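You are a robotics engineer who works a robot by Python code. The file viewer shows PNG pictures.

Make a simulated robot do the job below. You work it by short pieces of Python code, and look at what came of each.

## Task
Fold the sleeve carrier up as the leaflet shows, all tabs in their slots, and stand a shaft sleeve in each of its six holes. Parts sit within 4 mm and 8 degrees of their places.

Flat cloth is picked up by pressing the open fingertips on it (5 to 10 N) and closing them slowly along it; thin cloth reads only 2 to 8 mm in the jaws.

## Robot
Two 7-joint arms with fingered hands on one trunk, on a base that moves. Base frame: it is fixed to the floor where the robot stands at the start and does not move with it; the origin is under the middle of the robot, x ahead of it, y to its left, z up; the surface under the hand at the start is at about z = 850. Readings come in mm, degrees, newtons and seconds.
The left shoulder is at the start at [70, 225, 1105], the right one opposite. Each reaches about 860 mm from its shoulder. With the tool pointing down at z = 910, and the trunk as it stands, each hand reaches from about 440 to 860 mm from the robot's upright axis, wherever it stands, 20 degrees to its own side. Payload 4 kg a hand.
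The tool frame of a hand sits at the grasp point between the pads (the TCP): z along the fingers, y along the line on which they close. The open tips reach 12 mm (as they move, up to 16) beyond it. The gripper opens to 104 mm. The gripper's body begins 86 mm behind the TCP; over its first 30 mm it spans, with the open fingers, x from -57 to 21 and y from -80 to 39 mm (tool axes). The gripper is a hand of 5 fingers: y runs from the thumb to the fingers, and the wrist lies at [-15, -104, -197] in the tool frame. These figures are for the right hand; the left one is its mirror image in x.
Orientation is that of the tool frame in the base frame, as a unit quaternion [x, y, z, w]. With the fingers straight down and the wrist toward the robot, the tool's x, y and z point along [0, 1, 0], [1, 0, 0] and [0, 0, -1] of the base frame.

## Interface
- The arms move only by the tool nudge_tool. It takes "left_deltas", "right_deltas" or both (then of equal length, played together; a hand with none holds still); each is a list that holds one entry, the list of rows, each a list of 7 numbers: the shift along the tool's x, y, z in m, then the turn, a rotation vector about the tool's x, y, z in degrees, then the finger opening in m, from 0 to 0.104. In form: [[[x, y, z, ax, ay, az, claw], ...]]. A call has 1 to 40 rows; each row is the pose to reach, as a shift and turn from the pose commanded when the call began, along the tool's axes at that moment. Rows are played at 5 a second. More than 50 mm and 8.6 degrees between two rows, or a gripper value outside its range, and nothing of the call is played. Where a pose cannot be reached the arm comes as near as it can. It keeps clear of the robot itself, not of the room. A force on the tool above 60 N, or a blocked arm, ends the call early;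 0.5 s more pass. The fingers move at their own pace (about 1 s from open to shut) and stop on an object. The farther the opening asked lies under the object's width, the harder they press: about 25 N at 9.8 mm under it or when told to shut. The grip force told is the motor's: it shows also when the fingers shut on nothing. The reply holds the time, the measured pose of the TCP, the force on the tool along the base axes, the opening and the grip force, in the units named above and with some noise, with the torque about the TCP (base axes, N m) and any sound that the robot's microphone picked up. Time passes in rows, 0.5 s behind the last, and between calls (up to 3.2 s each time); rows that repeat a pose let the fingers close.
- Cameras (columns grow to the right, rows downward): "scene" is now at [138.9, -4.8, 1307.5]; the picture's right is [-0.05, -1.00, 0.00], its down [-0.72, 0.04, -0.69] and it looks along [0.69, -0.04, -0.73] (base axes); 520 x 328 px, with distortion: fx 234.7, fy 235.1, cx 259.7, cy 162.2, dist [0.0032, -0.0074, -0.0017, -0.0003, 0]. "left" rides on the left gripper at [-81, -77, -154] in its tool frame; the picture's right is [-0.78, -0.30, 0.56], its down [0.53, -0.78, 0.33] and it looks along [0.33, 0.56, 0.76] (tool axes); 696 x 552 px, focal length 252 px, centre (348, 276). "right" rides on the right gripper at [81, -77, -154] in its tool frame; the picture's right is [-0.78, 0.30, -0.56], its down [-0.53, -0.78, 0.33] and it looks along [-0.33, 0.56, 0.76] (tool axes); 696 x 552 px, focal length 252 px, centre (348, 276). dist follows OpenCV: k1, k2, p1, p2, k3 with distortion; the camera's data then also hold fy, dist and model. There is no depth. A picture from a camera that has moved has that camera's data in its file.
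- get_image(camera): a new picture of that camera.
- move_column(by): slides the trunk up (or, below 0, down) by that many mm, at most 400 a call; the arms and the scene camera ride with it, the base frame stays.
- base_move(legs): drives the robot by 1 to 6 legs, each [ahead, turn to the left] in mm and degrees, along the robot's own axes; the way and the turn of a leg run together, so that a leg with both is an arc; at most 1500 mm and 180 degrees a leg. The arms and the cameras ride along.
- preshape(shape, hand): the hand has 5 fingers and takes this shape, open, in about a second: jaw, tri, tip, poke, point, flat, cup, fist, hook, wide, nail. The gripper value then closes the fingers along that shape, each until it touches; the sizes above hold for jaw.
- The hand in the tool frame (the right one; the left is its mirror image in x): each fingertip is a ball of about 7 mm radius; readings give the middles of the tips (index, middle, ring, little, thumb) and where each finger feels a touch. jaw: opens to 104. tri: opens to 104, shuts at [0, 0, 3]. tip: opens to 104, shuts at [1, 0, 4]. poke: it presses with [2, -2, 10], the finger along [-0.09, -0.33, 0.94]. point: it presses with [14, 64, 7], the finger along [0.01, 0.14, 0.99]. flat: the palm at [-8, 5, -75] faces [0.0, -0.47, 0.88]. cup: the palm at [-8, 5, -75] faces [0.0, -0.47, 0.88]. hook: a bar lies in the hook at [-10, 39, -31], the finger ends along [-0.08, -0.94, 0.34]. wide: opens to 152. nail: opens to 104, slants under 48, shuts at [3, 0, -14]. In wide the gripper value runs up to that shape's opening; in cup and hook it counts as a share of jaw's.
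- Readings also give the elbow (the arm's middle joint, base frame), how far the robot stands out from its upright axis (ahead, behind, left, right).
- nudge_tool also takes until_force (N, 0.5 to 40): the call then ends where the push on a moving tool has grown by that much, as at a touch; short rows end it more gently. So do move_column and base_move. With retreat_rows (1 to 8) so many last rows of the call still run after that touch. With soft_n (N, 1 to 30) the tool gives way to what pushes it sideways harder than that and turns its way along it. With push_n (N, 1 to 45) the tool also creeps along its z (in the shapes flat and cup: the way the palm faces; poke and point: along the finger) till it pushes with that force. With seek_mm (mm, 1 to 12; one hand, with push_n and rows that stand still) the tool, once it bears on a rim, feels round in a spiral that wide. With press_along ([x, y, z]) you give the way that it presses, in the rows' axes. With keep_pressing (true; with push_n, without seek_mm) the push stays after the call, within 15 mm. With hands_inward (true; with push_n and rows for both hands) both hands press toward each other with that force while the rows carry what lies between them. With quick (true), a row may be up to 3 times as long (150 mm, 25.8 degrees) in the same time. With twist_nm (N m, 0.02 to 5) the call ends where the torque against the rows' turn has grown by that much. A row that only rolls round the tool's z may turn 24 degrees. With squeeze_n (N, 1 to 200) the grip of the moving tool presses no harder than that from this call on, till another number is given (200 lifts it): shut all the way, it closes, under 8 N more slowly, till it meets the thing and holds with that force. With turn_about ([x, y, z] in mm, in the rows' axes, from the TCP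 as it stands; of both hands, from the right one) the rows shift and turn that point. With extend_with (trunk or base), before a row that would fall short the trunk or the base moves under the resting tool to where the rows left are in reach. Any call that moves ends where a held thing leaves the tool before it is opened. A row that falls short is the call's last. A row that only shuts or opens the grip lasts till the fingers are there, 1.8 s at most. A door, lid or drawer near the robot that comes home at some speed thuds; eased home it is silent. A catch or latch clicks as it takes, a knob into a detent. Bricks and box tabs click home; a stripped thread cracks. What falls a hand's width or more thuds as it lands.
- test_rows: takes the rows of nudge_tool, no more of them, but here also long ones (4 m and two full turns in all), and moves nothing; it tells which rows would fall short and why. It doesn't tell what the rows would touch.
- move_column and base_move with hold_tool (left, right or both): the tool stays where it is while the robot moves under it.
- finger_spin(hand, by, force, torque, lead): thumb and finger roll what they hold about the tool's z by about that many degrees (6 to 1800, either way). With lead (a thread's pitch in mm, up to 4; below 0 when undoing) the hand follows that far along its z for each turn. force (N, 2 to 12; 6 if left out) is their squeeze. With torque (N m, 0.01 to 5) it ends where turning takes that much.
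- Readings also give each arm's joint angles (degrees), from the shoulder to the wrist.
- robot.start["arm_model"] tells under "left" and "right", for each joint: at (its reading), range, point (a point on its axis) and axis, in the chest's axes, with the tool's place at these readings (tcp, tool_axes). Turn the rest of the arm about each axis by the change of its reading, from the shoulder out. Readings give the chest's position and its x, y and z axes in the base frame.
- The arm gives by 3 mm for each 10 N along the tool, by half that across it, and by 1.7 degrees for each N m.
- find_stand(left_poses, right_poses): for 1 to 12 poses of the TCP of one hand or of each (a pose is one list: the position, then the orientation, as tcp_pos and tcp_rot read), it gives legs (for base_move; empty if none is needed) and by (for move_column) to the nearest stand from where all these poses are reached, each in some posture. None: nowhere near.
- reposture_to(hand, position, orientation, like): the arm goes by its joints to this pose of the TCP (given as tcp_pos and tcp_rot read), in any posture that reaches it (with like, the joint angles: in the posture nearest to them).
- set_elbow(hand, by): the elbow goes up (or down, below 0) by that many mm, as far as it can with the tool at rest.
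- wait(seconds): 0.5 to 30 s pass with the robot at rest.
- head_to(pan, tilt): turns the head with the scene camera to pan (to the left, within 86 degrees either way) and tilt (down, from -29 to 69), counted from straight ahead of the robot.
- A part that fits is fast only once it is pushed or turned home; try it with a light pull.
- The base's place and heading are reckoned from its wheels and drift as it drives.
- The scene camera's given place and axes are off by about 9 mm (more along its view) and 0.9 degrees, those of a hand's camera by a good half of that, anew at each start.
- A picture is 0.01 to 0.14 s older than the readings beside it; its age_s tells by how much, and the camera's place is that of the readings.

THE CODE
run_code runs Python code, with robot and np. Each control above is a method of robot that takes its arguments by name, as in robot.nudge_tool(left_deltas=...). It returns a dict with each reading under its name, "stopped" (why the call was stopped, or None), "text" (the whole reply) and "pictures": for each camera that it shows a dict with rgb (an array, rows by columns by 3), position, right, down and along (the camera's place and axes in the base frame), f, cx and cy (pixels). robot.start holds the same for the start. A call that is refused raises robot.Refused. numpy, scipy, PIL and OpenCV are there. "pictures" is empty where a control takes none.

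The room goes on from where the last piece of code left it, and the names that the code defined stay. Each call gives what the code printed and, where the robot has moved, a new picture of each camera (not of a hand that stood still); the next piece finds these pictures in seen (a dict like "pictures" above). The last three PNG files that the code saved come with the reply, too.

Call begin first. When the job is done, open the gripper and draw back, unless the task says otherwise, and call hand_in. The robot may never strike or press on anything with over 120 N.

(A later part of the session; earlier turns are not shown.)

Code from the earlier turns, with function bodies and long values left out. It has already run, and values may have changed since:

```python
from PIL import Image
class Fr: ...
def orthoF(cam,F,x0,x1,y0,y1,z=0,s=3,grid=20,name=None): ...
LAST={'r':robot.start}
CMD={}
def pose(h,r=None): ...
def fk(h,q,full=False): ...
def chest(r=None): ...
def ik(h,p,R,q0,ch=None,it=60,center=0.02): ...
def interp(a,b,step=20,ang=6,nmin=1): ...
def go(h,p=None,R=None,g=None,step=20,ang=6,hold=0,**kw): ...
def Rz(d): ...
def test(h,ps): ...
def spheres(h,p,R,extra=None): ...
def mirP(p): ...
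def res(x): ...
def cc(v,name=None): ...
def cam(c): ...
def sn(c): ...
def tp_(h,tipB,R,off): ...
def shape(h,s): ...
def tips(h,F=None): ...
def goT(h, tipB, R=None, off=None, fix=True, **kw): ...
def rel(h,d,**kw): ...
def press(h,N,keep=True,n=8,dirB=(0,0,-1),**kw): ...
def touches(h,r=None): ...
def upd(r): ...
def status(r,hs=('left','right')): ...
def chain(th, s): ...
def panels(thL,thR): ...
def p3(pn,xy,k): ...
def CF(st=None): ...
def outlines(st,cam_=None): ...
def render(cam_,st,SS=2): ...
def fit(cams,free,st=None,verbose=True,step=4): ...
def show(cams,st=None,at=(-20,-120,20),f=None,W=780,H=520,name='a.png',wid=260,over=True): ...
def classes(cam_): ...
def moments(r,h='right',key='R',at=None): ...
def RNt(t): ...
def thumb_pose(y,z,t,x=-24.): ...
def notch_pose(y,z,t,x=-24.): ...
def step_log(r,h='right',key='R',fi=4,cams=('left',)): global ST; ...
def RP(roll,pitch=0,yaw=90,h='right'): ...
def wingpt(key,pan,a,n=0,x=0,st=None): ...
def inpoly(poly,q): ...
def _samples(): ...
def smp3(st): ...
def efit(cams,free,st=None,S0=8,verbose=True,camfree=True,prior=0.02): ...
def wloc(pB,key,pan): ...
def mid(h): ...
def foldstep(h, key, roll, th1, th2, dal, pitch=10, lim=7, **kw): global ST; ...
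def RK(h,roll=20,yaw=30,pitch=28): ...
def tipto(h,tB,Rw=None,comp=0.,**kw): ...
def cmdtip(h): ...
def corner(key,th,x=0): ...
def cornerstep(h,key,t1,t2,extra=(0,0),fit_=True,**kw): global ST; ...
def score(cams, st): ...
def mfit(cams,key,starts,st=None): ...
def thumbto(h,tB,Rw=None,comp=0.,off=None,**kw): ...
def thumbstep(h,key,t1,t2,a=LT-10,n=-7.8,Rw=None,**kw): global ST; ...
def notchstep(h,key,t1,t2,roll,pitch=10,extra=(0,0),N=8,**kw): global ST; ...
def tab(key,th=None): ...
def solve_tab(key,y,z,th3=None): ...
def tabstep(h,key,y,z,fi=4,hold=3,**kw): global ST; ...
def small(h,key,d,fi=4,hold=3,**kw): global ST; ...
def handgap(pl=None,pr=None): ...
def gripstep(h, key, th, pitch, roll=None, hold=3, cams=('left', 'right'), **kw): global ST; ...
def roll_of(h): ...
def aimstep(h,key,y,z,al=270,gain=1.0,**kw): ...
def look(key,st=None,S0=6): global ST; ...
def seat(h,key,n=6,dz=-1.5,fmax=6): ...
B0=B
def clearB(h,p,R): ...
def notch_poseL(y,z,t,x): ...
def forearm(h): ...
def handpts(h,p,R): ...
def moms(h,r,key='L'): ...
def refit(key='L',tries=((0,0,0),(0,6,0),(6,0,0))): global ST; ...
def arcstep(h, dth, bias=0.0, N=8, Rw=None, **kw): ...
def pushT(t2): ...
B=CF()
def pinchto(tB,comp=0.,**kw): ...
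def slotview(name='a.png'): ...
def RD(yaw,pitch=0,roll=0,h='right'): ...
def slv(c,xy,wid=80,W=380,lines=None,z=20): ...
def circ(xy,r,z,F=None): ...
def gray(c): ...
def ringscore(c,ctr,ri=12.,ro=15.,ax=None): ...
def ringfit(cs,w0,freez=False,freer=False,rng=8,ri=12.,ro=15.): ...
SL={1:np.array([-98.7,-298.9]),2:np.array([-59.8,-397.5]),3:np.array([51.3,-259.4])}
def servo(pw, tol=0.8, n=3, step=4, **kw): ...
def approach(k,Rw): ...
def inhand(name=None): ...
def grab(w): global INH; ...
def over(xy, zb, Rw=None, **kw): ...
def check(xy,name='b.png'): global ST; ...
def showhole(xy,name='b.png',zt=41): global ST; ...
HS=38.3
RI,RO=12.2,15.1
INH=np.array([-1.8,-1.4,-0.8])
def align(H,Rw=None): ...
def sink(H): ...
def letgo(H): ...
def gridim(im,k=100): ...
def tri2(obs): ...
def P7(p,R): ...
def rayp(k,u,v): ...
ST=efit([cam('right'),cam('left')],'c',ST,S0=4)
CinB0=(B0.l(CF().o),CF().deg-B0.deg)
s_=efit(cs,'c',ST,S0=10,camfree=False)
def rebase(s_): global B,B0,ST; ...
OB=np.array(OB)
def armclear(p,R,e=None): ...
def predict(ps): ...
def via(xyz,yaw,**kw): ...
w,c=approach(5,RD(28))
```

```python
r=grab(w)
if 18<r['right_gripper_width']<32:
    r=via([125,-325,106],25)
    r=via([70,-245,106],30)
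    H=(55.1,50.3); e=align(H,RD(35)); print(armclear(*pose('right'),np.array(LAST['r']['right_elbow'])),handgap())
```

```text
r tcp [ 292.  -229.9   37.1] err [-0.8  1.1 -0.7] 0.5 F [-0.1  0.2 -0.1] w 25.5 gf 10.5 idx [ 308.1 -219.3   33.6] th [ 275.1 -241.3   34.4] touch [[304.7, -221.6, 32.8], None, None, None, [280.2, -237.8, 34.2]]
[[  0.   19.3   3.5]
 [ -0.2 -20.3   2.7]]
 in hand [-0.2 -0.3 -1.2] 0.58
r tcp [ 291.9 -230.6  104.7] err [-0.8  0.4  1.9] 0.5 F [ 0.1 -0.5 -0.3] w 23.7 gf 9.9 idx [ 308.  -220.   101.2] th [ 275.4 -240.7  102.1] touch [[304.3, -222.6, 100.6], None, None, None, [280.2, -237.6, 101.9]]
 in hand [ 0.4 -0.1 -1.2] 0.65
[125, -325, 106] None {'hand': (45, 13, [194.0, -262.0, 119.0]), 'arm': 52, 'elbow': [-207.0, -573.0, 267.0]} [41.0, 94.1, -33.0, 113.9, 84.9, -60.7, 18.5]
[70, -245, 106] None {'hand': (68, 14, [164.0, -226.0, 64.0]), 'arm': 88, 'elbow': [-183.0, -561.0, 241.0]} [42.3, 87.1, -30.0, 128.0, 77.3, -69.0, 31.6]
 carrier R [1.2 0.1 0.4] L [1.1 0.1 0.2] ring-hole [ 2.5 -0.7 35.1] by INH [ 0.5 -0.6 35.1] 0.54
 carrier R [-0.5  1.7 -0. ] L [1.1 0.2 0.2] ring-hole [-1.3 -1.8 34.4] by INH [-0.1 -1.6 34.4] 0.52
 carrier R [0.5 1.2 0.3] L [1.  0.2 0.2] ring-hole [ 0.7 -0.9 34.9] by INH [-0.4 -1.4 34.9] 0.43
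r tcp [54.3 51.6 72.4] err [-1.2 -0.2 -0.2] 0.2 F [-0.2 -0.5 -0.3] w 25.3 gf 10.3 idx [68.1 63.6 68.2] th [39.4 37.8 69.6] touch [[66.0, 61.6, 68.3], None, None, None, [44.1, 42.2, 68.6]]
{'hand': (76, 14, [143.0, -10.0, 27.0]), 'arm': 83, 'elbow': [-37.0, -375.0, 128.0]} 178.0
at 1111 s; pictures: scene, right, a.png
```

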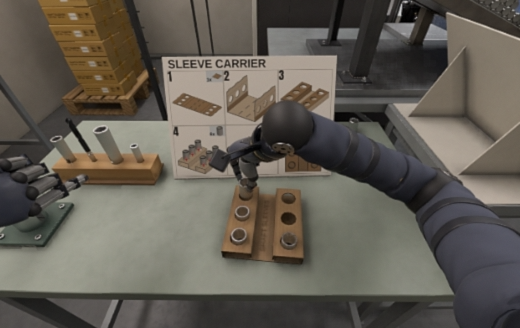

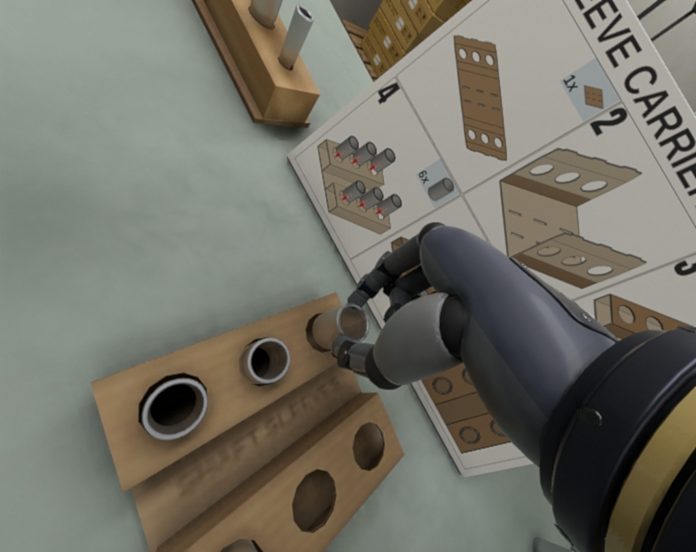

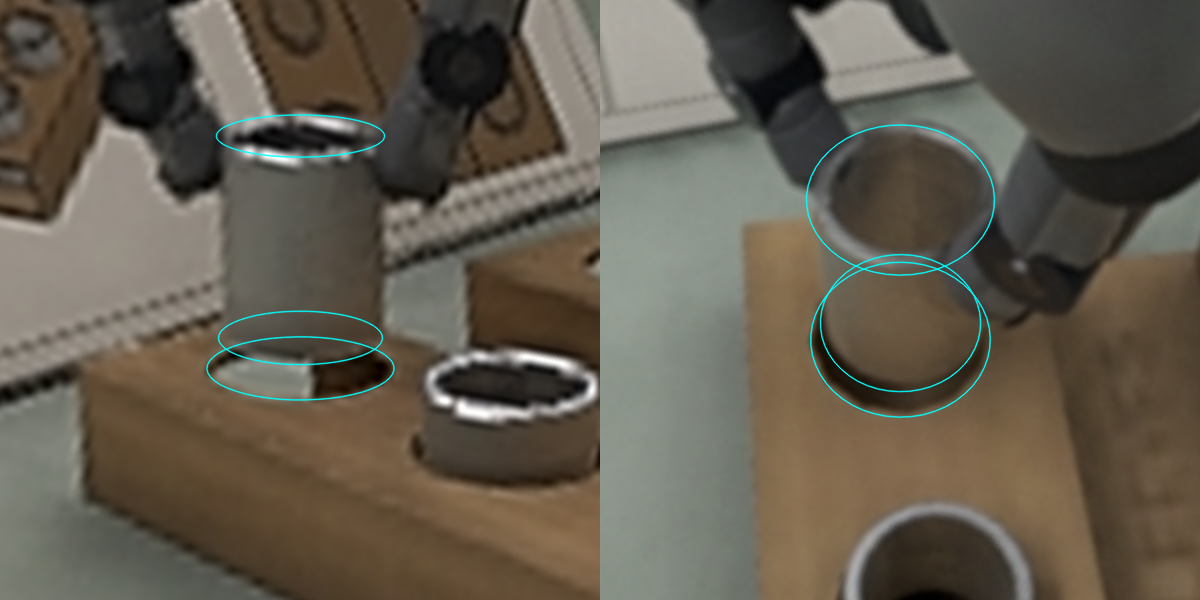

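```python
ok=sink(H); print(armclear(*pose('right'),np.array(LAST['r']['right_elbow'])))
if ok: letgo(H)
predict([(B0.w([80,-260,110]),RD(15)),(B0.w([130,-360,105]),RD(-5)),(B0.w([*SL[4],100]),RD(-15)),(B0.w([*SL[4],38]),RD(-15))])
```

```text
r tcp [54.  52.4 58.2] err [-1.6  0.6 -0.4] 0.2 F [-0.2  0.1 -0.9] w 25.5 gf 10.1 idx [68.1 64.8 55.5] th [38.6 39.8 55.2] touch [[64.9, 61.5, 54.3], None, None, None, [42.9, 43.0, 54.2]]
 carrier R [ 0.6 -1.   0.4] L [0.1 0.5 0.1] ring-hole [-0.5  0.8 21.1] by INH [-1.3  2.3 21.1] 0.48
r tcp [56.3 51.5 40.3] err [0. 0. 0.] 0.0 F [ 0.1 -0.5  0. ] w 24.0 gf 10.7 idx [71.6 64.  36.5] th [40.9 38.9 37.2] touch [[68.2, 61.7, 35.1], None, None, None, [46.3, 42.9, 37.3]]
TEXT: ["stopped in row 14 (right hand): the force on the tool changed by as much as was asked; the commanded pose now lies on the row's line, as far along as the tool got"]
 carrier R [-0.5  0.5  0. ] L [-0.1  0.3  0.1] ring-hole [0.4 0.1 3.2] by INH [1.7 0.3 3.2] 0.51
{'hand': (59, 14, [128.0, -10.0, 0.0]), 'arm': 75, 'elbow': [-44.0, -378.0, 114.0]}
r tcp [55.3 52.5 41.2] err [-1.   1.   0.9] 0.2 F [-0.1  0.2  0.8] w 39.9 gf 0.2 idx [74.  69.3 37.3] th [33.1 34.1 38.2] touch [[74.6, 72.8, 29.0], None, None, None, None]
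r tcp [54.5 53.7 56.5] err [-1.9  2.2  0.2] 0.2 F [ 0.2 -0.2 -0.9] w 37.2 gf 0.1 idx [75.2 71.3 52.6] th [32.2 35.3 53.5] touch None
r tcp [ 57.4  21.5 101.8] err [ 1.1 -0.   0.5] 0.2 F [ 0.1 -0.   0.2] w 37.2 gf 0.0 idx [78.1 39.2 96.9] th [35.2  3.  98.8] touch None
[ 0.2 -1.1 -0. ]
[  80. -260.  110.] [ 60.  87. -46. 128.  70. -76.  47.] {'hand': (59, 14, [169.0, -250.0, 73.0]), 'arm': 88, 'elbow': [-179.0, -558.0, 243.0]}
[ 130. -360.  105.] [ 57.  93. -48. 117.  67. -74.  52.] {'hand': (93, 14, [179.0, -262.0, 91.0]), 'arm': 64, 'elbow': [-205.0, -570.0, 259.0]}
[ 194. -414.  100.] [ 58.  85. -47. 101.  62. -77.  50.] {'hand': (72, 14, [221.0, -498.0, 66.0]), 'arm': 37, 'elbow': [-173.0, -555.0, 237.0]}
[ 194. -414.   38.] [ 52.  86. -52. 101.  58. -67.  55.] {'hand': (31, 19, [191.0, -498.0, 66.0]), 'arm': 49, 'elbow': [-178.0, -558.0, 234.0]}
at 1122 s; pictures: scene, right, a.png, b.png
```

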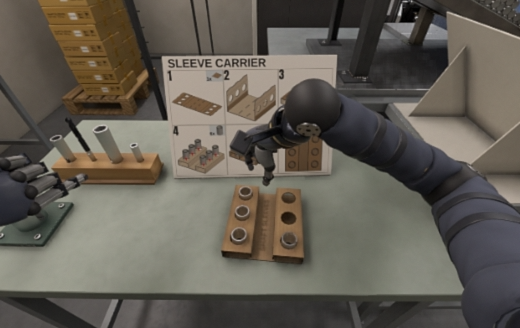

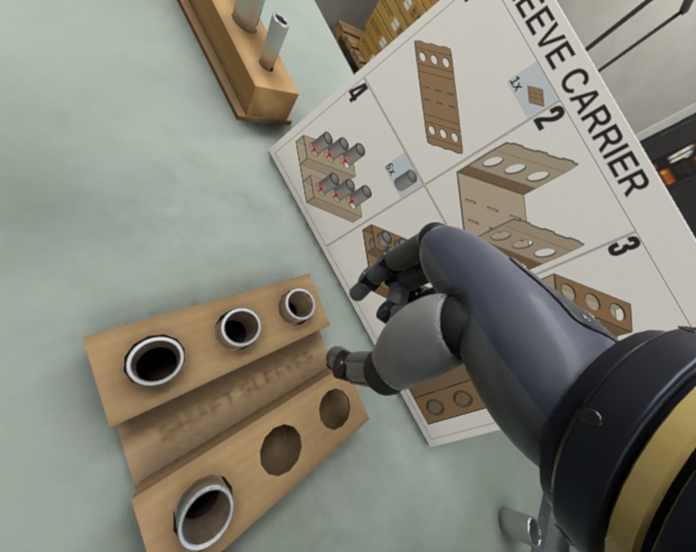

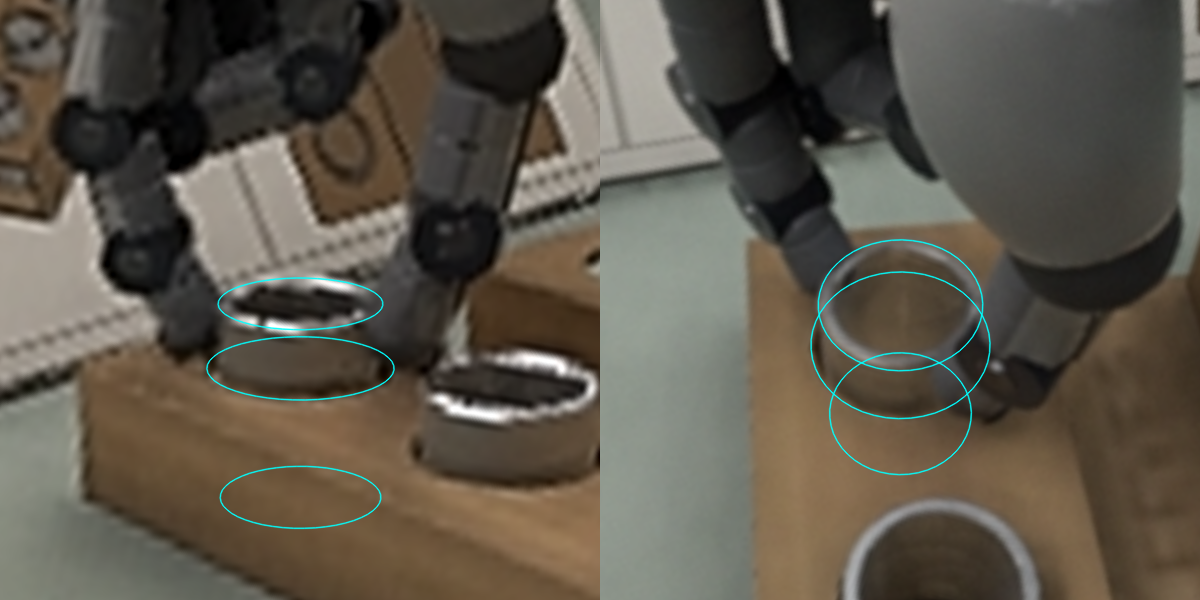

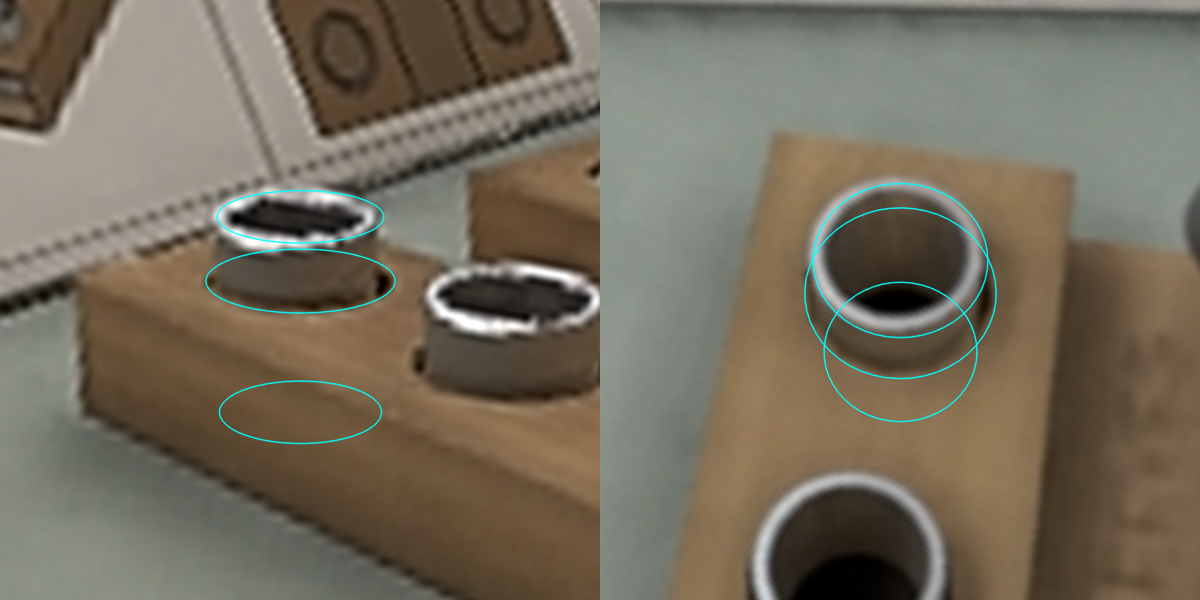

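```python
r=via([60,-160,105],28)
r=via([75,-260,105],15)
r=via([130,-360,100],-5)
SL[4]=np.array([193.,-412.5])
r=via([*SL[4],85],-15,g=0.048)
w,c=approach(4,RD(-15))
print(armclear(*pose('right'),np.array(LAST['r']['right_elbow'])))
Image.fromarray(slv(c,B0.l(w)[:2],wid=110,W=600,lines=[circ(B0.l(w),RI,HS),circ(B0.l(w),RO,0)])).save('b.png')
p,R=pose('right'); o=R.T@(w-p)
if np.abs(o[:2]).max()<3.5: r=grab(w)
```

```text
[60, -160, 105] None {'hand': (77, 14, [164.0, -142.0, 64.0]), 'arm': 73, 'elbow': [-99.0, -489.0, 167.0]} [53.5, 64.7, -35.6, 130.5, 64.1, -89.4, 44.5]
[75, -260, 105] None {'hand': (61, 14, [164.0, -250.0, 64.0]), 'arm': 92, 'elbow': [-180.0, -558.0, 239.0]} [42.9, 86.9, -30.2, 129.9, 69.5, -75.5, 48.0]
[130, -360, 100] None {'hand': (92, 14, [174.0, -262.0, 82.0]), 'arm': 63, 'elbow': [-205.0, -571.0, 264.0]} [39.6, 94.1, -32.6, 117.5, 67.6, -71.3, 53.4]
[np.float64(193.0), np.float64(-412.5), 85] None {'hand': (62, 19, [191.0, -498.0, 66.0]), 'arm': 41, 'elbow': [-178.0, -560.0, 232.0]} [40.4, 84.9, -31.1, 102.1, 60.2, -75.7, 50.8]
 ring [ 193.9 -413.9   38.3] 0.43
 ring [ 195.6 -412.8   38.3] 0.44 in tool [4.  1.6 0. ]
r tcp [ 242.1 -322.2   38.3] err [-0.9 -0.2 -0.1] 0.4 F [ 0.5 -0.1 -0.2] w 44.8 gf 0.0 idx [ 272.9 -326.8   34.3] th [ 211.6 -317.    35.7] touch None
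{'hand': (29, 19, [191.0, -498.0, 66.0]), 'arm': 48, 'elbow': [-183.0, -563.0, 229.0]}
at 1138 s; pictures: scene, right, b.png
```

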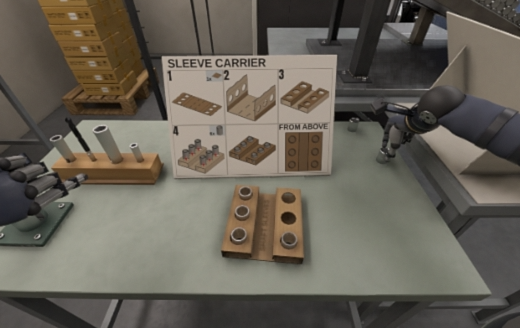

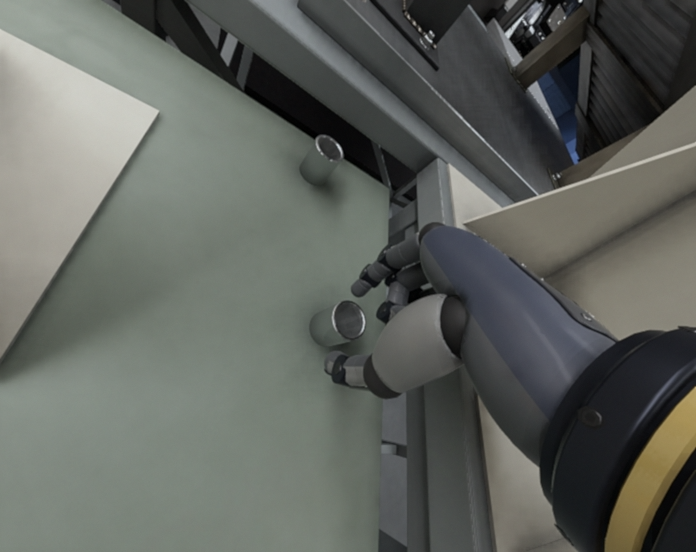

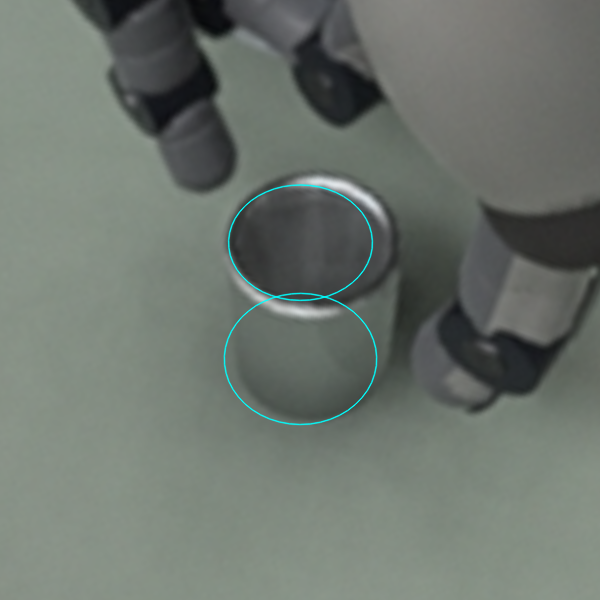

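```python
p,R=pose('right'); w=p+R@np.array([3.2,0.2,0]); w[2]=850+HS
r=grab(w)
if 18<r['right_gripper_width']<32:
    os_=[inhand()[0] for i in range(2)]; print(INH)
    Image.open('a.png').save('b.png')
    r=via([130,-360,104],-5)
    r=via([75,-260,105],15)
    H=(55.1,-50.3); e=align(H,RD(35)); print(armclear(*pose('right'),np.array(LAST['r']['right_elbow'])))
```

```text
r tcp [ 243.4 -318.6   35.8] err [-0.   1.6 -2.2] 0.2 F [-0.  -0.1 -0.1] w 25.7 gf 9.9 idx [ 262.8 -320.8   32.1] th [ 222.9 -315.3   33. ] touch [[257.0, -320.3, 31.7], None, None, None, [228.4, -315.2, 32.9]]
[[  0.9  19.5   3.6]
 [  0.  -20.8   2.9]]
 in hand [ 0.6 -1.4 -2.5] 0.46
r tcp [ 243.5 -319.   101. ] err [ 0.   1.1 -2. ] 0.4 F [ 0.1  0.  -0.4] w 25.7 gf 9.7 idx [ 262.8 -321.2   97.3] th [ 222.9 -315.7   98.2] touch [[257.5, -321.5, 96.7], None, None, None, [229.4, -315.7, 97.2]]
 in hand [ 0.3 -0.9 -2.5] 0.51
 in hand [ 0.3 -0.9 -2.5] 0.5
 in hand [ 0.3 -0.9 -2.5] 0.51
[ 0.6 -1.4 -2.5]
[130, -360, 104] None {'hand': (90, 14, [179.0, -262.0, 91.0]), 'arm': 65, 'elbow': [-206.0, -569.0, 271.0]} [38.6, 94.2, -30.9, 118.2, 67.5, -72.2, 54.0]
[75, -260, 105] None {'hand': (62, 14, [164.0, -250.0, 64.0]), 'arm': 93, 'elbow': [-184.0, -560.0, 239.0]} [40.5, 87.0, -27.7, 130.4, 69.4, -75.8, 48.3]
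 carrier R [0.8 0.7 0.1] L [0.  0.5 0.2] ring-hole [ 0.4 -1.4 35.4] by INH [ 0.5 -1.6 35.4] 0.48
 carrier R [0.8 0.7 0.1] L [0.  0.5 0.2] ring-hole [ 0.4 -1.4 35.4] by INH [ 0.3 -1.6 35.4] 0.48
 carrier R [1.1 1.  0. ] L [0.1 0.5 0.2] ring-hole [ 1.9 -0.  35.7] by INH [-0.8  0.  35.7] 0.49
r tcp [ 55.2 -47.8  71.7] err [-0.9  2.1  0.5] 0.1 F [-0.2  0.2 -0.8] w 25.8 gf 10.4 idx [ 69.4 -34.3  68.1] th [ 40.1 -61.1  67.9] touch [[66.7, -38.7, 67.7], None, None, None, [43.9, -57.0, 68.1]]
{'hand': (84, 14, [138.0, -106.0, 18.0]), 'arm': 56, 'elbow': [-95.0, -479.0, 147.0]}
at 1157 s; pictures: scene, right, b.png, a.png
```

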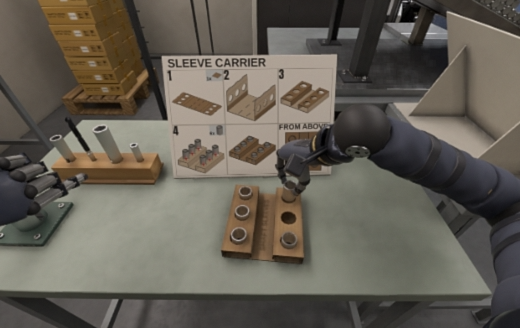

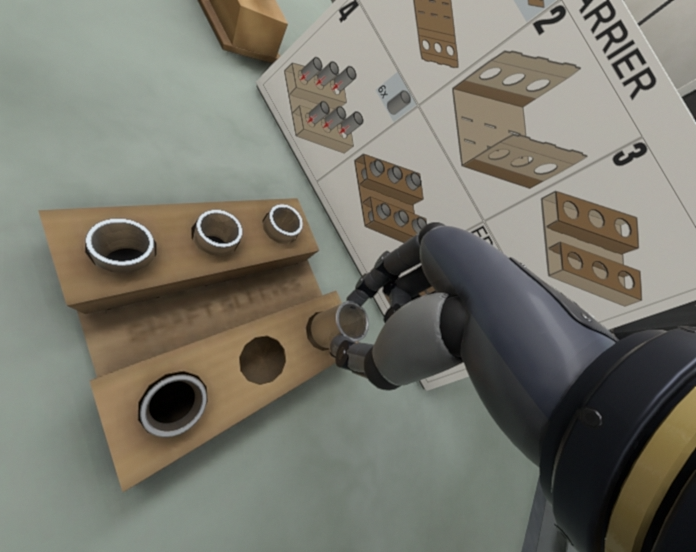

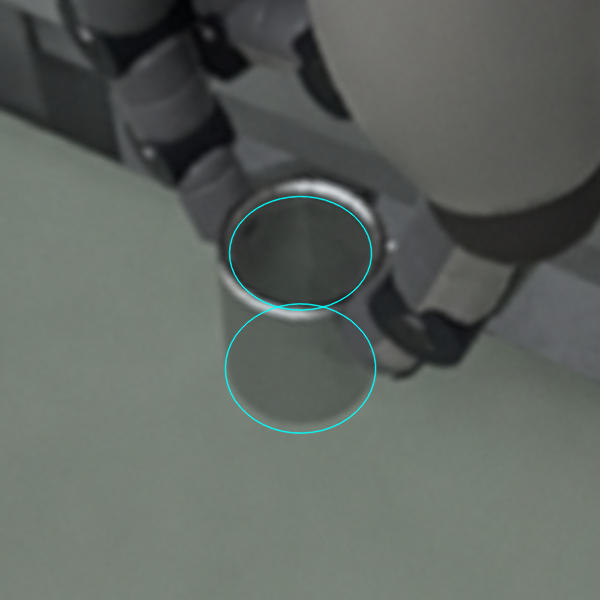

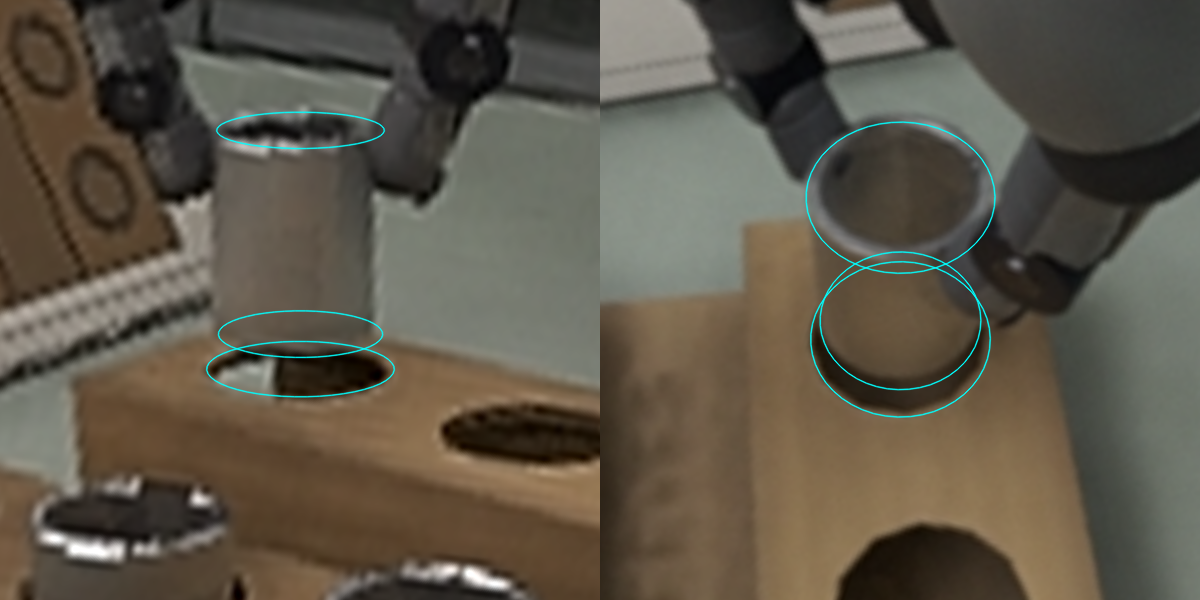

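```python
r=rel('right',[-1.4,-0.3,-2],step=1,hold=3)
q,q0=check(H,'c.png')
ok=sink(H); print(armclear(*pose('right'),np.array(LAST['r']['right_elbow'])))
if ok: letgo(H)
```

```text
r tcp [ 52.7 -49.3  70. ] err [-1.9  0.8  0.8] 0.0 F [-0.1 -0.3 -0.6] w 25.8 gf 9.7 idx [ 66.9 -35.9  66.4] th [ 37.6 -62.6  66.2] touch [[64.0, -39.5, 66.1], None, None, None, [40.7, -58.3, 66.6]]
 carrier R [1.8 0.7 0.1] L [0.  0.6 0.2] ring-hole [-2.8  0.2 34.2] by INH [-5.6 -0.1 34.2] 0.55
r tcp [ 53.9 -49.4  64.3] err [0. 0. 0.] 0.0 F [ 0.8 -0.2  0.2] w 26.3 gf 10.1 idx [ 68.1 -36.   60.7] th [ 39.2 -63.1  62.7] touch [[65.1, -39.7, 60.3], None, None, None, [41.9, -58.9, 62.1]]
TEXT: ["stopped in row 5 (right hand): the force on the tool changed by as much as was asked; the commanded pose now lies on the row's line, as far along as the tool got"]
 carrier R [-0.2 -0.3  0.1] L [-0.2  0.3  0.1] ring-hole [-2.8  0.3 28.5] by INH [-2.5  0.7 28.5] 0.5
{'hand': (81, 14, [138.0, -106.0, 18.0]), 'arm': 54, 'elbow': [-95.0, -482.0, 145.0]}
at 1160 s; pictures: scene, right, c.png, a.png
```

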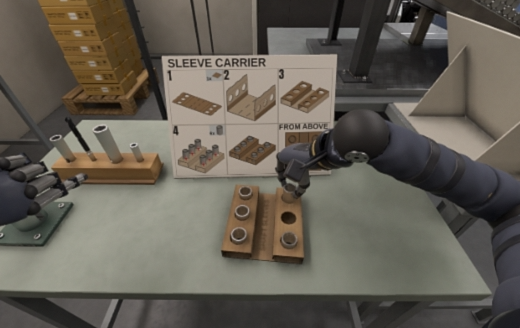

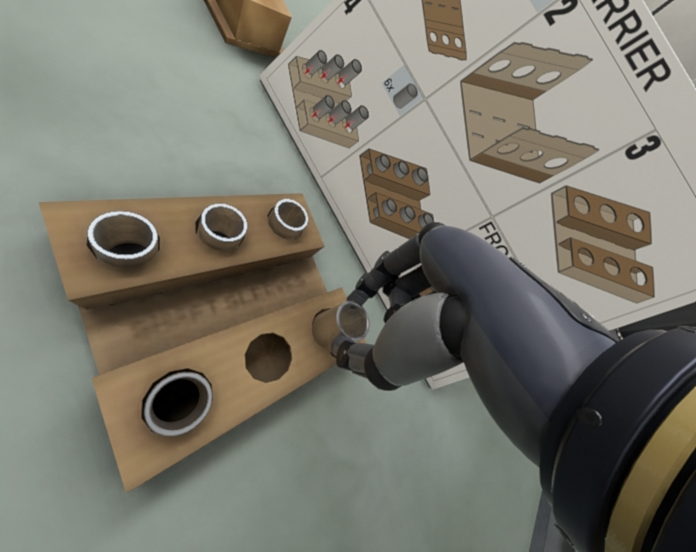

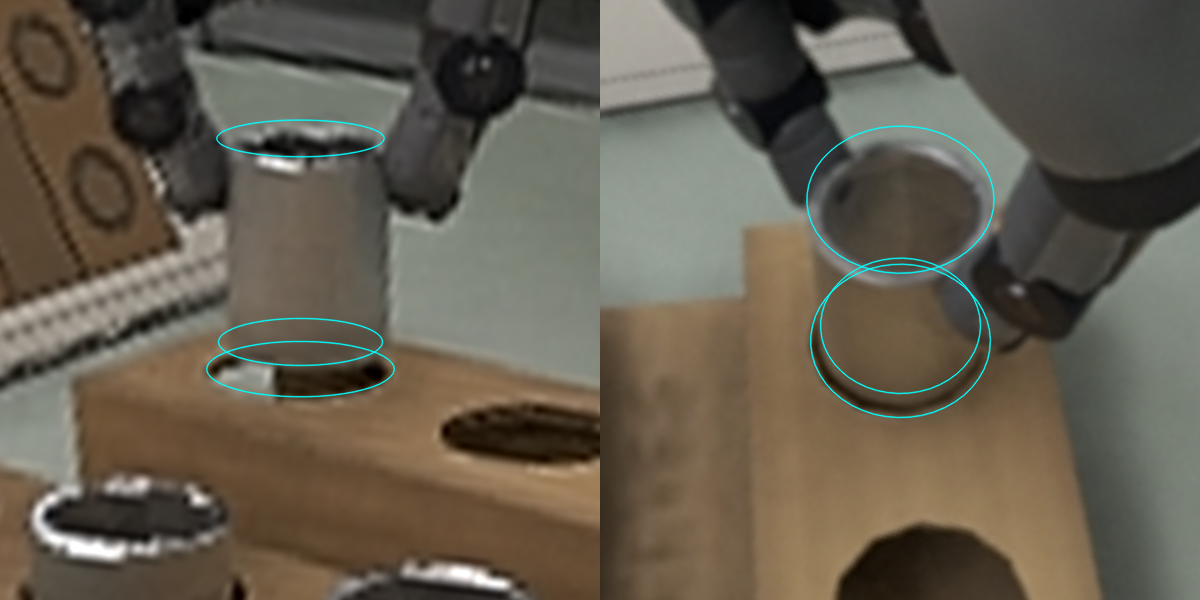

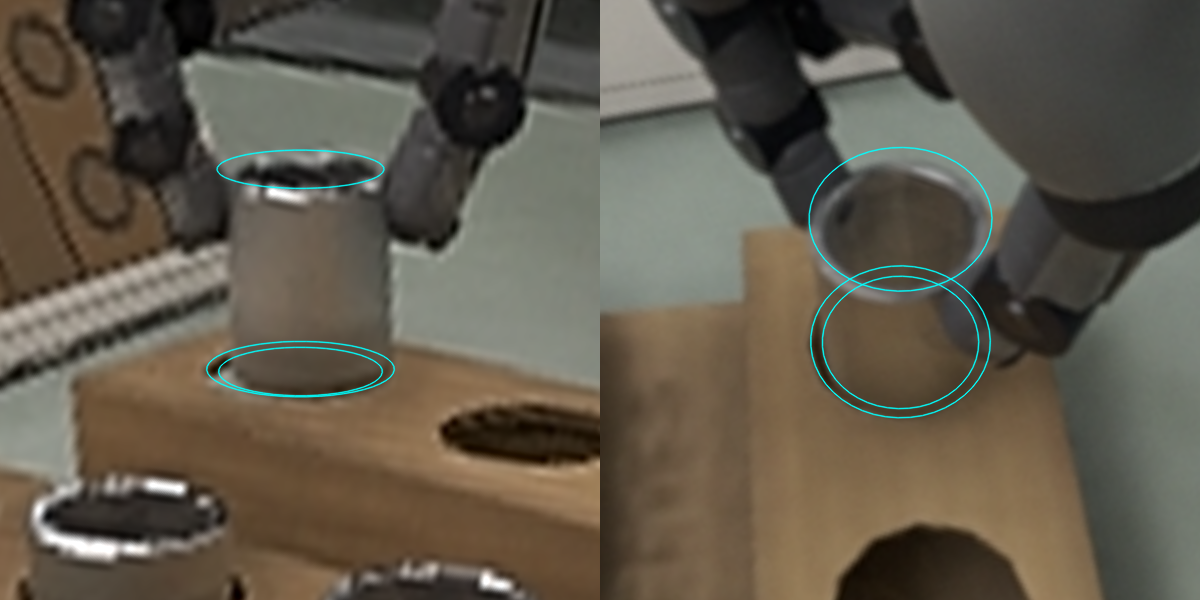

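```python
r=rel('right',[0,0,3.5],step=1,hold=2)
for i in range(5):
    q,q0=check(H,'c.png'); e=q[:2]-np.array(H)
    if np.linalg.norm(e)<1.1: break
    r=go('right',CMD['right'][0]-CF().R@np.r_[e*0.5,0],step=0.5,hold=3)
else: q,q0=check(H,'c.png'); e=q[:2]-np.array(H)
if np.linalg.norm(e)<1.3:
    ok=sink(H)
    if ok: letgo(H)
```

```text
r tcp [ 53.5 -48.3  69.4] err [-0.5  1.2  1.6] 0.1 F [ 0.2  0.1 -0.5] w 26.3 gf 9.8 idx [ 67.6 -34.8  65.8] th [ 38.7 -61.9  67.8] touch [[64.8, -38.2, 65.1], None, None, None, [41.3, -56.7, 67.3]]
 carrier R [-0.1  1.   0.1] L [0.  0.5 0.2] ring-hole [-2.5  0.1 33.6] by INH [-3.   0.5 33.6] 0.54
r tcp [ 55.4 -48.8  68.2] err [0.2 0.7 0.4] 0.0 F [ 0.3  0.1 -0.7] w 25.5 gf 9.8 idx [ 69.6 -35.4  64.6] th [ 40.7 -61.2  65.5] touch [[65.9, -39.4, 64.4], None, None, None, [43.8, -58.5, 65.0]]
 carrier R [ 0.6  0.5 -0. ] L [0.1 0.5 0.2] ring-hole [-1.6  0.5 32.4] by INH [-1.7  0.6 32.4] 0.54
r tcp [ 53.6 -49.7  68.6] err [-2.4  0.   0.8] 0.0 F [-0.4  0.3 -0.6] w 25.5 gf 9.8 idx [ 67.8 -36.3  65. ] th [ 38.8 -62.1  65.9] touch [[64.4, -40.6, 64.9], None, None, None, [41.6, -59.0, 65.8]]
 carrier R [0.7 0.9 0.2] L [0.1 0.5 0.2] ring-hole [-1.   0.5 32.8] by INH [-3.8 -0.8 32.8] 0.54
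r tcp [ 55.  -49.4  54.4] err [-0.9  0.3  0.6] 0.0 F [-0.1 -0.4  0. ] w 24.3 gf 10.8 idx [ 69.2 -36.   50.8] th [ 40.5 -62.3  52. ] touch [[65.9, -40.3, 50.0], None, None, None, [43.3, -57.9, 51.1]]
 carrier R [ 0.5 -0.5  0.1] L [-0.   0.5  0.2] ring-hole [-0.2  0.1 18.6] by INH [-2.   0.9 18.6] 0.53
r tcp [ 56.2 -48.2  41.8] err [0. 0. 0.] 0.0 F [ 0.7 -1.3  0.4] w 24.2 gf 9.6 idx [ 70.4 -34.8  38.2] th [ 41.6 -61.   39.4] touch [[66.6, -39.3, 38.1], None, None, None, [44.8, -56.5, 38.1]]
TEXT: ["stopped in row 10 (right hand): the force on the tool changed by as much as was asked; the commanded pose now lies on the row's line, as far along as the tool got"]
 carrier R [ 0.3  0.7 -0.1] L [-0.   0.4  0.1] ring-hole [-0.1  0.4  6. ] by INH [-0.6  1.1  6. ] 0.5
r tcp [ 56.3 -48.2  41.8] err [ 0.1 -0.   0. ] 0.0 F [-0.2  0.2  0.3] w 38.7 gf 0.0 idx [ 76.4 -30.7  38.1] th [ 35.5 -65.4  38.6] touch [None, None, None, None, [29.6, -65.6, 29.3]]
r tcp [ 55.9 -49.6  57.9] err [-0.3 -1.5  0.1] 0.1 F [ 0.3  0.4 -0.6] w 38.6 gf 0.1 idx [ 76.1 -32.1  54.2] th [ 34.3 -66.4  54.3] touch None
r tcp [ 55.9 -77.9 102. ] err [-0.3  0.2 -0.8] 0.1 F [-0.2  0.2 -0.2] w 38.6 gf 0.0 idx [ 76.1 -60.4  98.3] th [ 34.3 -94.7  98.4] touch None
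[0.6 0.4 0.1]
at 1174 s; pictures: scene, right, c.png, a.png, b.png
```

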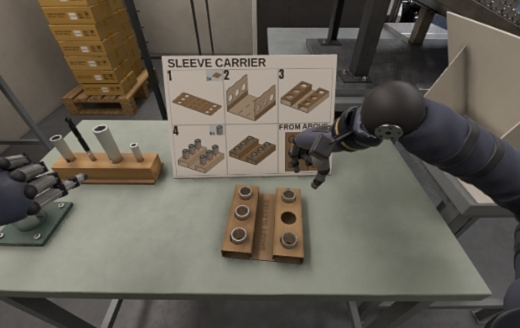

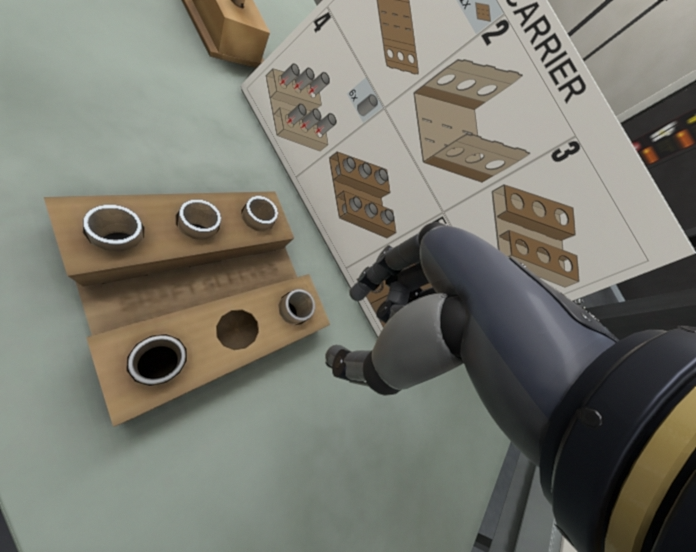

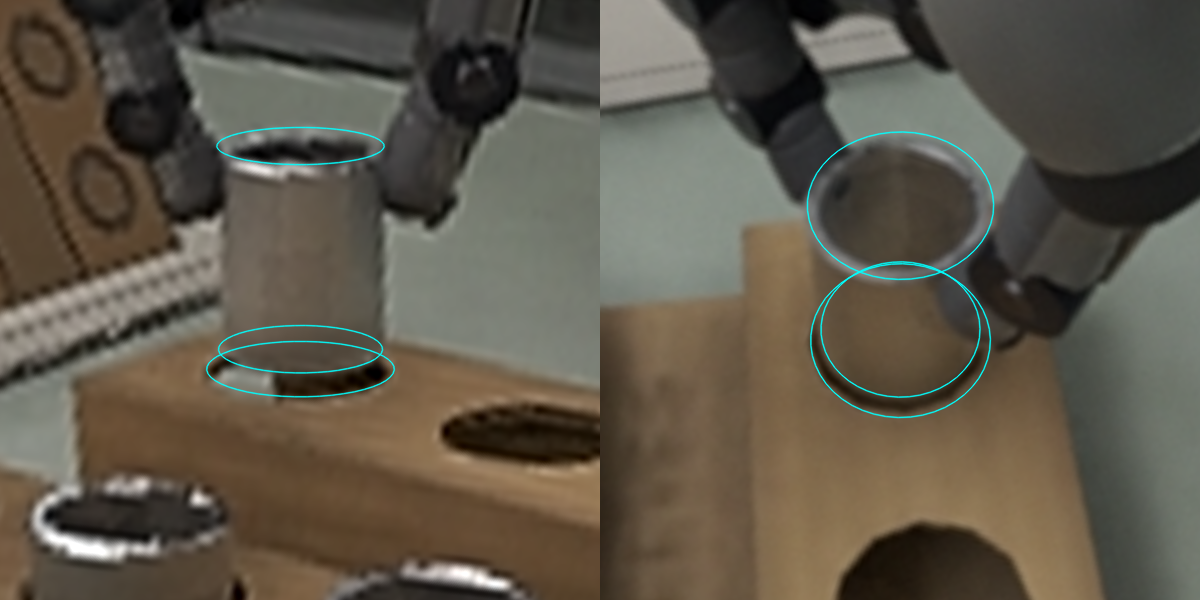

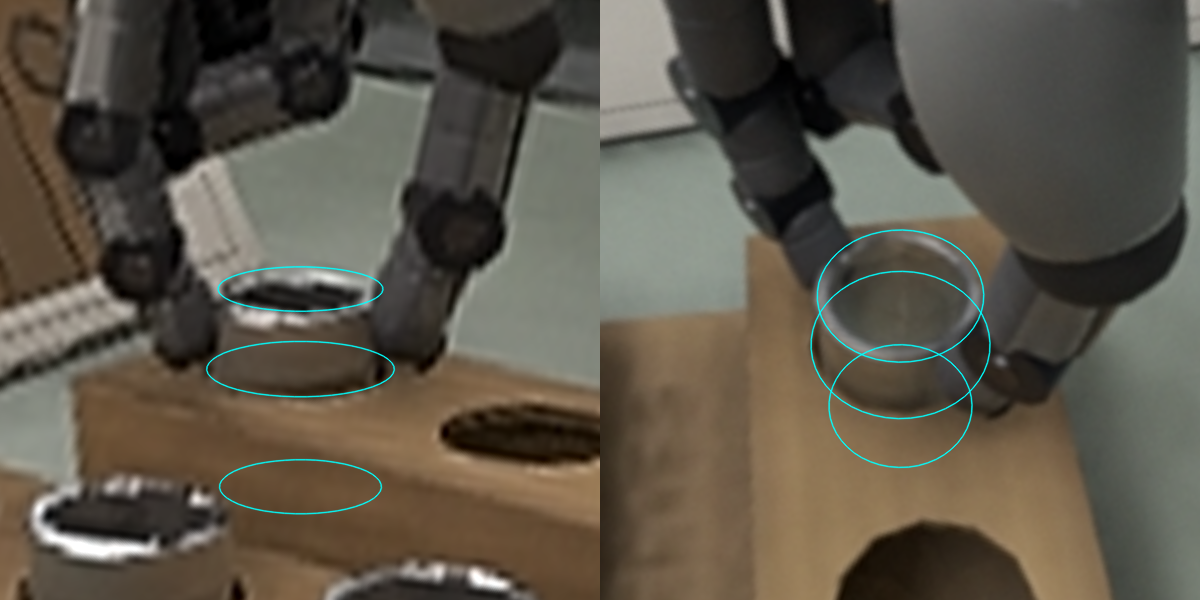

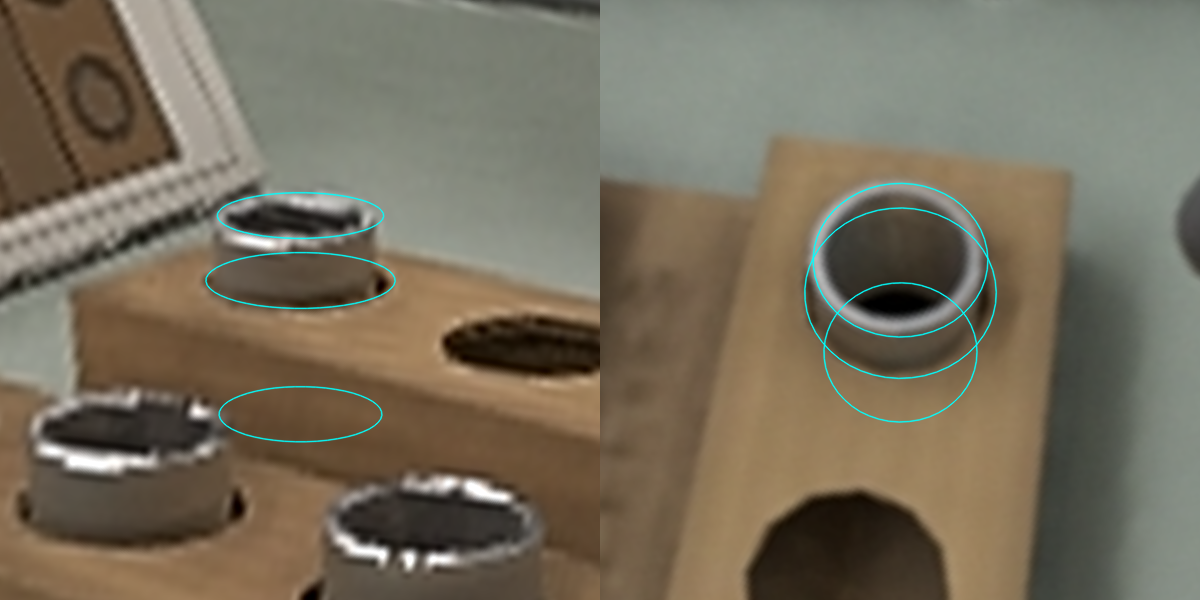

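```python
r=via([65,-250,108],28)
r=via([130,-330,110],25)
r=via([270,-365,110],28,g=0.044); Va=cam('right')
r=via([345,-375,105],36); r=go('right',hold=2,quiet=True); Vb=cam('right')
for V in (Va,Vb):
    w,_,s=ringfit([V],B0.w([*SL[6],HS]),ri=RI,ro=RO,rng=6); print(B0.l(w),s)
Image.fromarray(np.hstack([orthoF(V,B0,280,480,-450,-230,z=66,s=3,grid=20) for V in (Va,Vb)])).save('a.png')
```

```text
[65, -250, 108] None {'hand': (75, 14, [164.0, -238.0, 64.0]), 'arm': 89, 'elbow': [-192.0, -567.0, 252.0]} [40.0, 89.8, -27.3, 129.0, 78.5, -68.2, 33.5]
[130, -330, 110] None {'hand': (47, 13, [194.0, -262.0, 119.0]), 'arm': 47, 'elbow': [-206.0, -570.0, 268.0]} [38.1, 94.1, -29.6, 112.0, 86.6, -60.7, 16.6]
[270, -365, 110] None {'hand': (66, 10, [191.0, -548.0, 335.0]), 'arm': 49, 'elbow': [-95.0, -491.0, 183.0]} [58.4, 64.3, -29.1, 73.3, 73.7, -79.0, -10.7]
[345, -375, 105] None {'hand': (47, 14, [413.0, -360.0, 66.0]), 'arm': 48, 'elbow': [-26.0, -411.0, 217.0]} [78.6, 48.0, -33.8, 35.0, 68.2, -79.7, -39.4]
[ 352.8 -375.1   38.3] 0.33592651025726356
[ 351.8 -375.1   38.3] 0.7258167609445261
at 1183 s; pictures: scene, right, a.png
```

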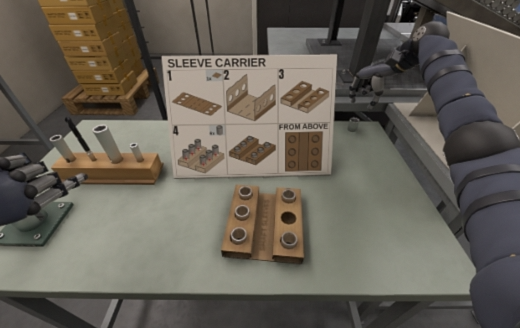

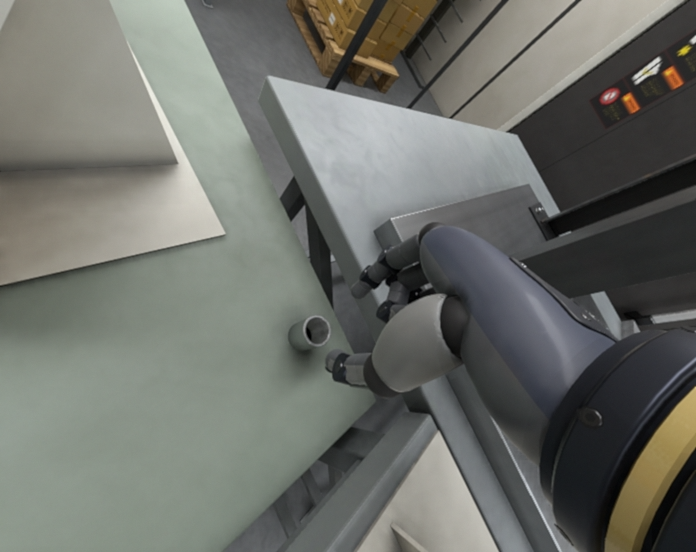

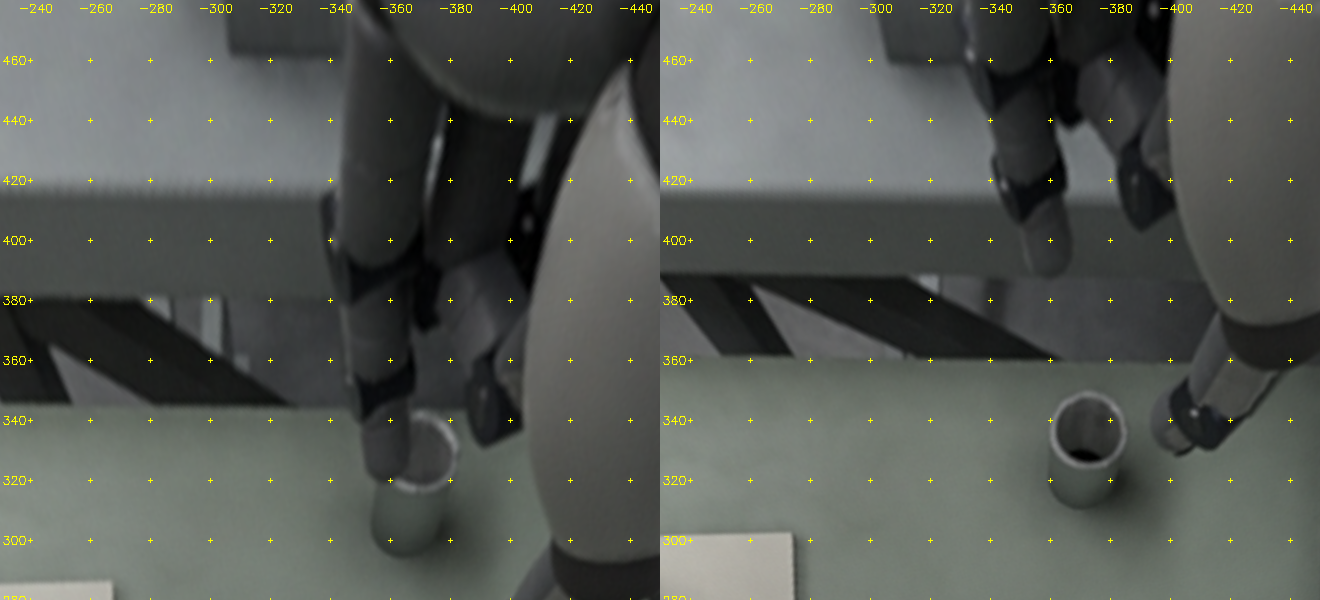

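```python
SL[6]=np.array([352.,-375.1]); w=B0.w([*SL[6],HS]); Rw=RD(39)
r=go('right',np.r_[w[:2],850+100],Rw,g=0.044,step=6,hold=1,quiet=True)
r=go('right',np.r_[w[:2],850+60],step=5,hold=3,until_force=3)
c=cam('right'); w,_,s=ringfit([c],w,ri=RI,ro=RO,rng=3); print(B0.l(w),s)
w=(w+B0.w([*SL[6],HS]))/2
if not r['stopped']:
    r=servo(np.r_[w[:2],850+HS-4.2+3.9],n=3,step=3,until_force=3); status(r,['right'])
    c=cam('right'); w,_,s=ringfit([c],w,ri=RI,ro=RO,rng=1.5); p,R=pose('right'); print(' ring',B0.l(w),round(s,2),'in tool',R.T@(w-p))
    print(armclear(*pose('right'),np.array(LAST['r']['right_elbow'])))
    Image.fromarray(slv(c,B0.l(w)[:2],wid=110,W=600,lines=[circ(B0.l(w),RI,HS),circ(B0.l(w),RO,0)])).save('b.png')
```

```text
r tcp [ 395.7 -264.3   59.3] err [-0.5  1.  -0.7] 0.3 F [-0.2  0.2  0.4] w 42.5 gf 0.1 idx [ 416.4 -244.2   55.2] th [ 374.7 -284.9   56.1] touch None
[ 353.2 -375.5   38.3] 0.49523908243684184
r tcp [ 396.4 -265.3   39.2] err [-1.7 -0.2 -1. ] 0.3 F [-0.   0.4 -0.1] w 42.5 gf 0.1 idx [ 417.1 -245.2   35.1] th [ 375.4 -285.9   36. ] touch None
 ring [ 351.8 -373.3   38.3] 0.38 in tool [1.7 0.9 0.9]
{'hand': (16, 19, [413.0, -400.0, 66.0]), 'arm': 55, 'elbow': [-21.0, -387.0, 206.0]}
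at 1191 s; pictures: scene, right, b.png
```

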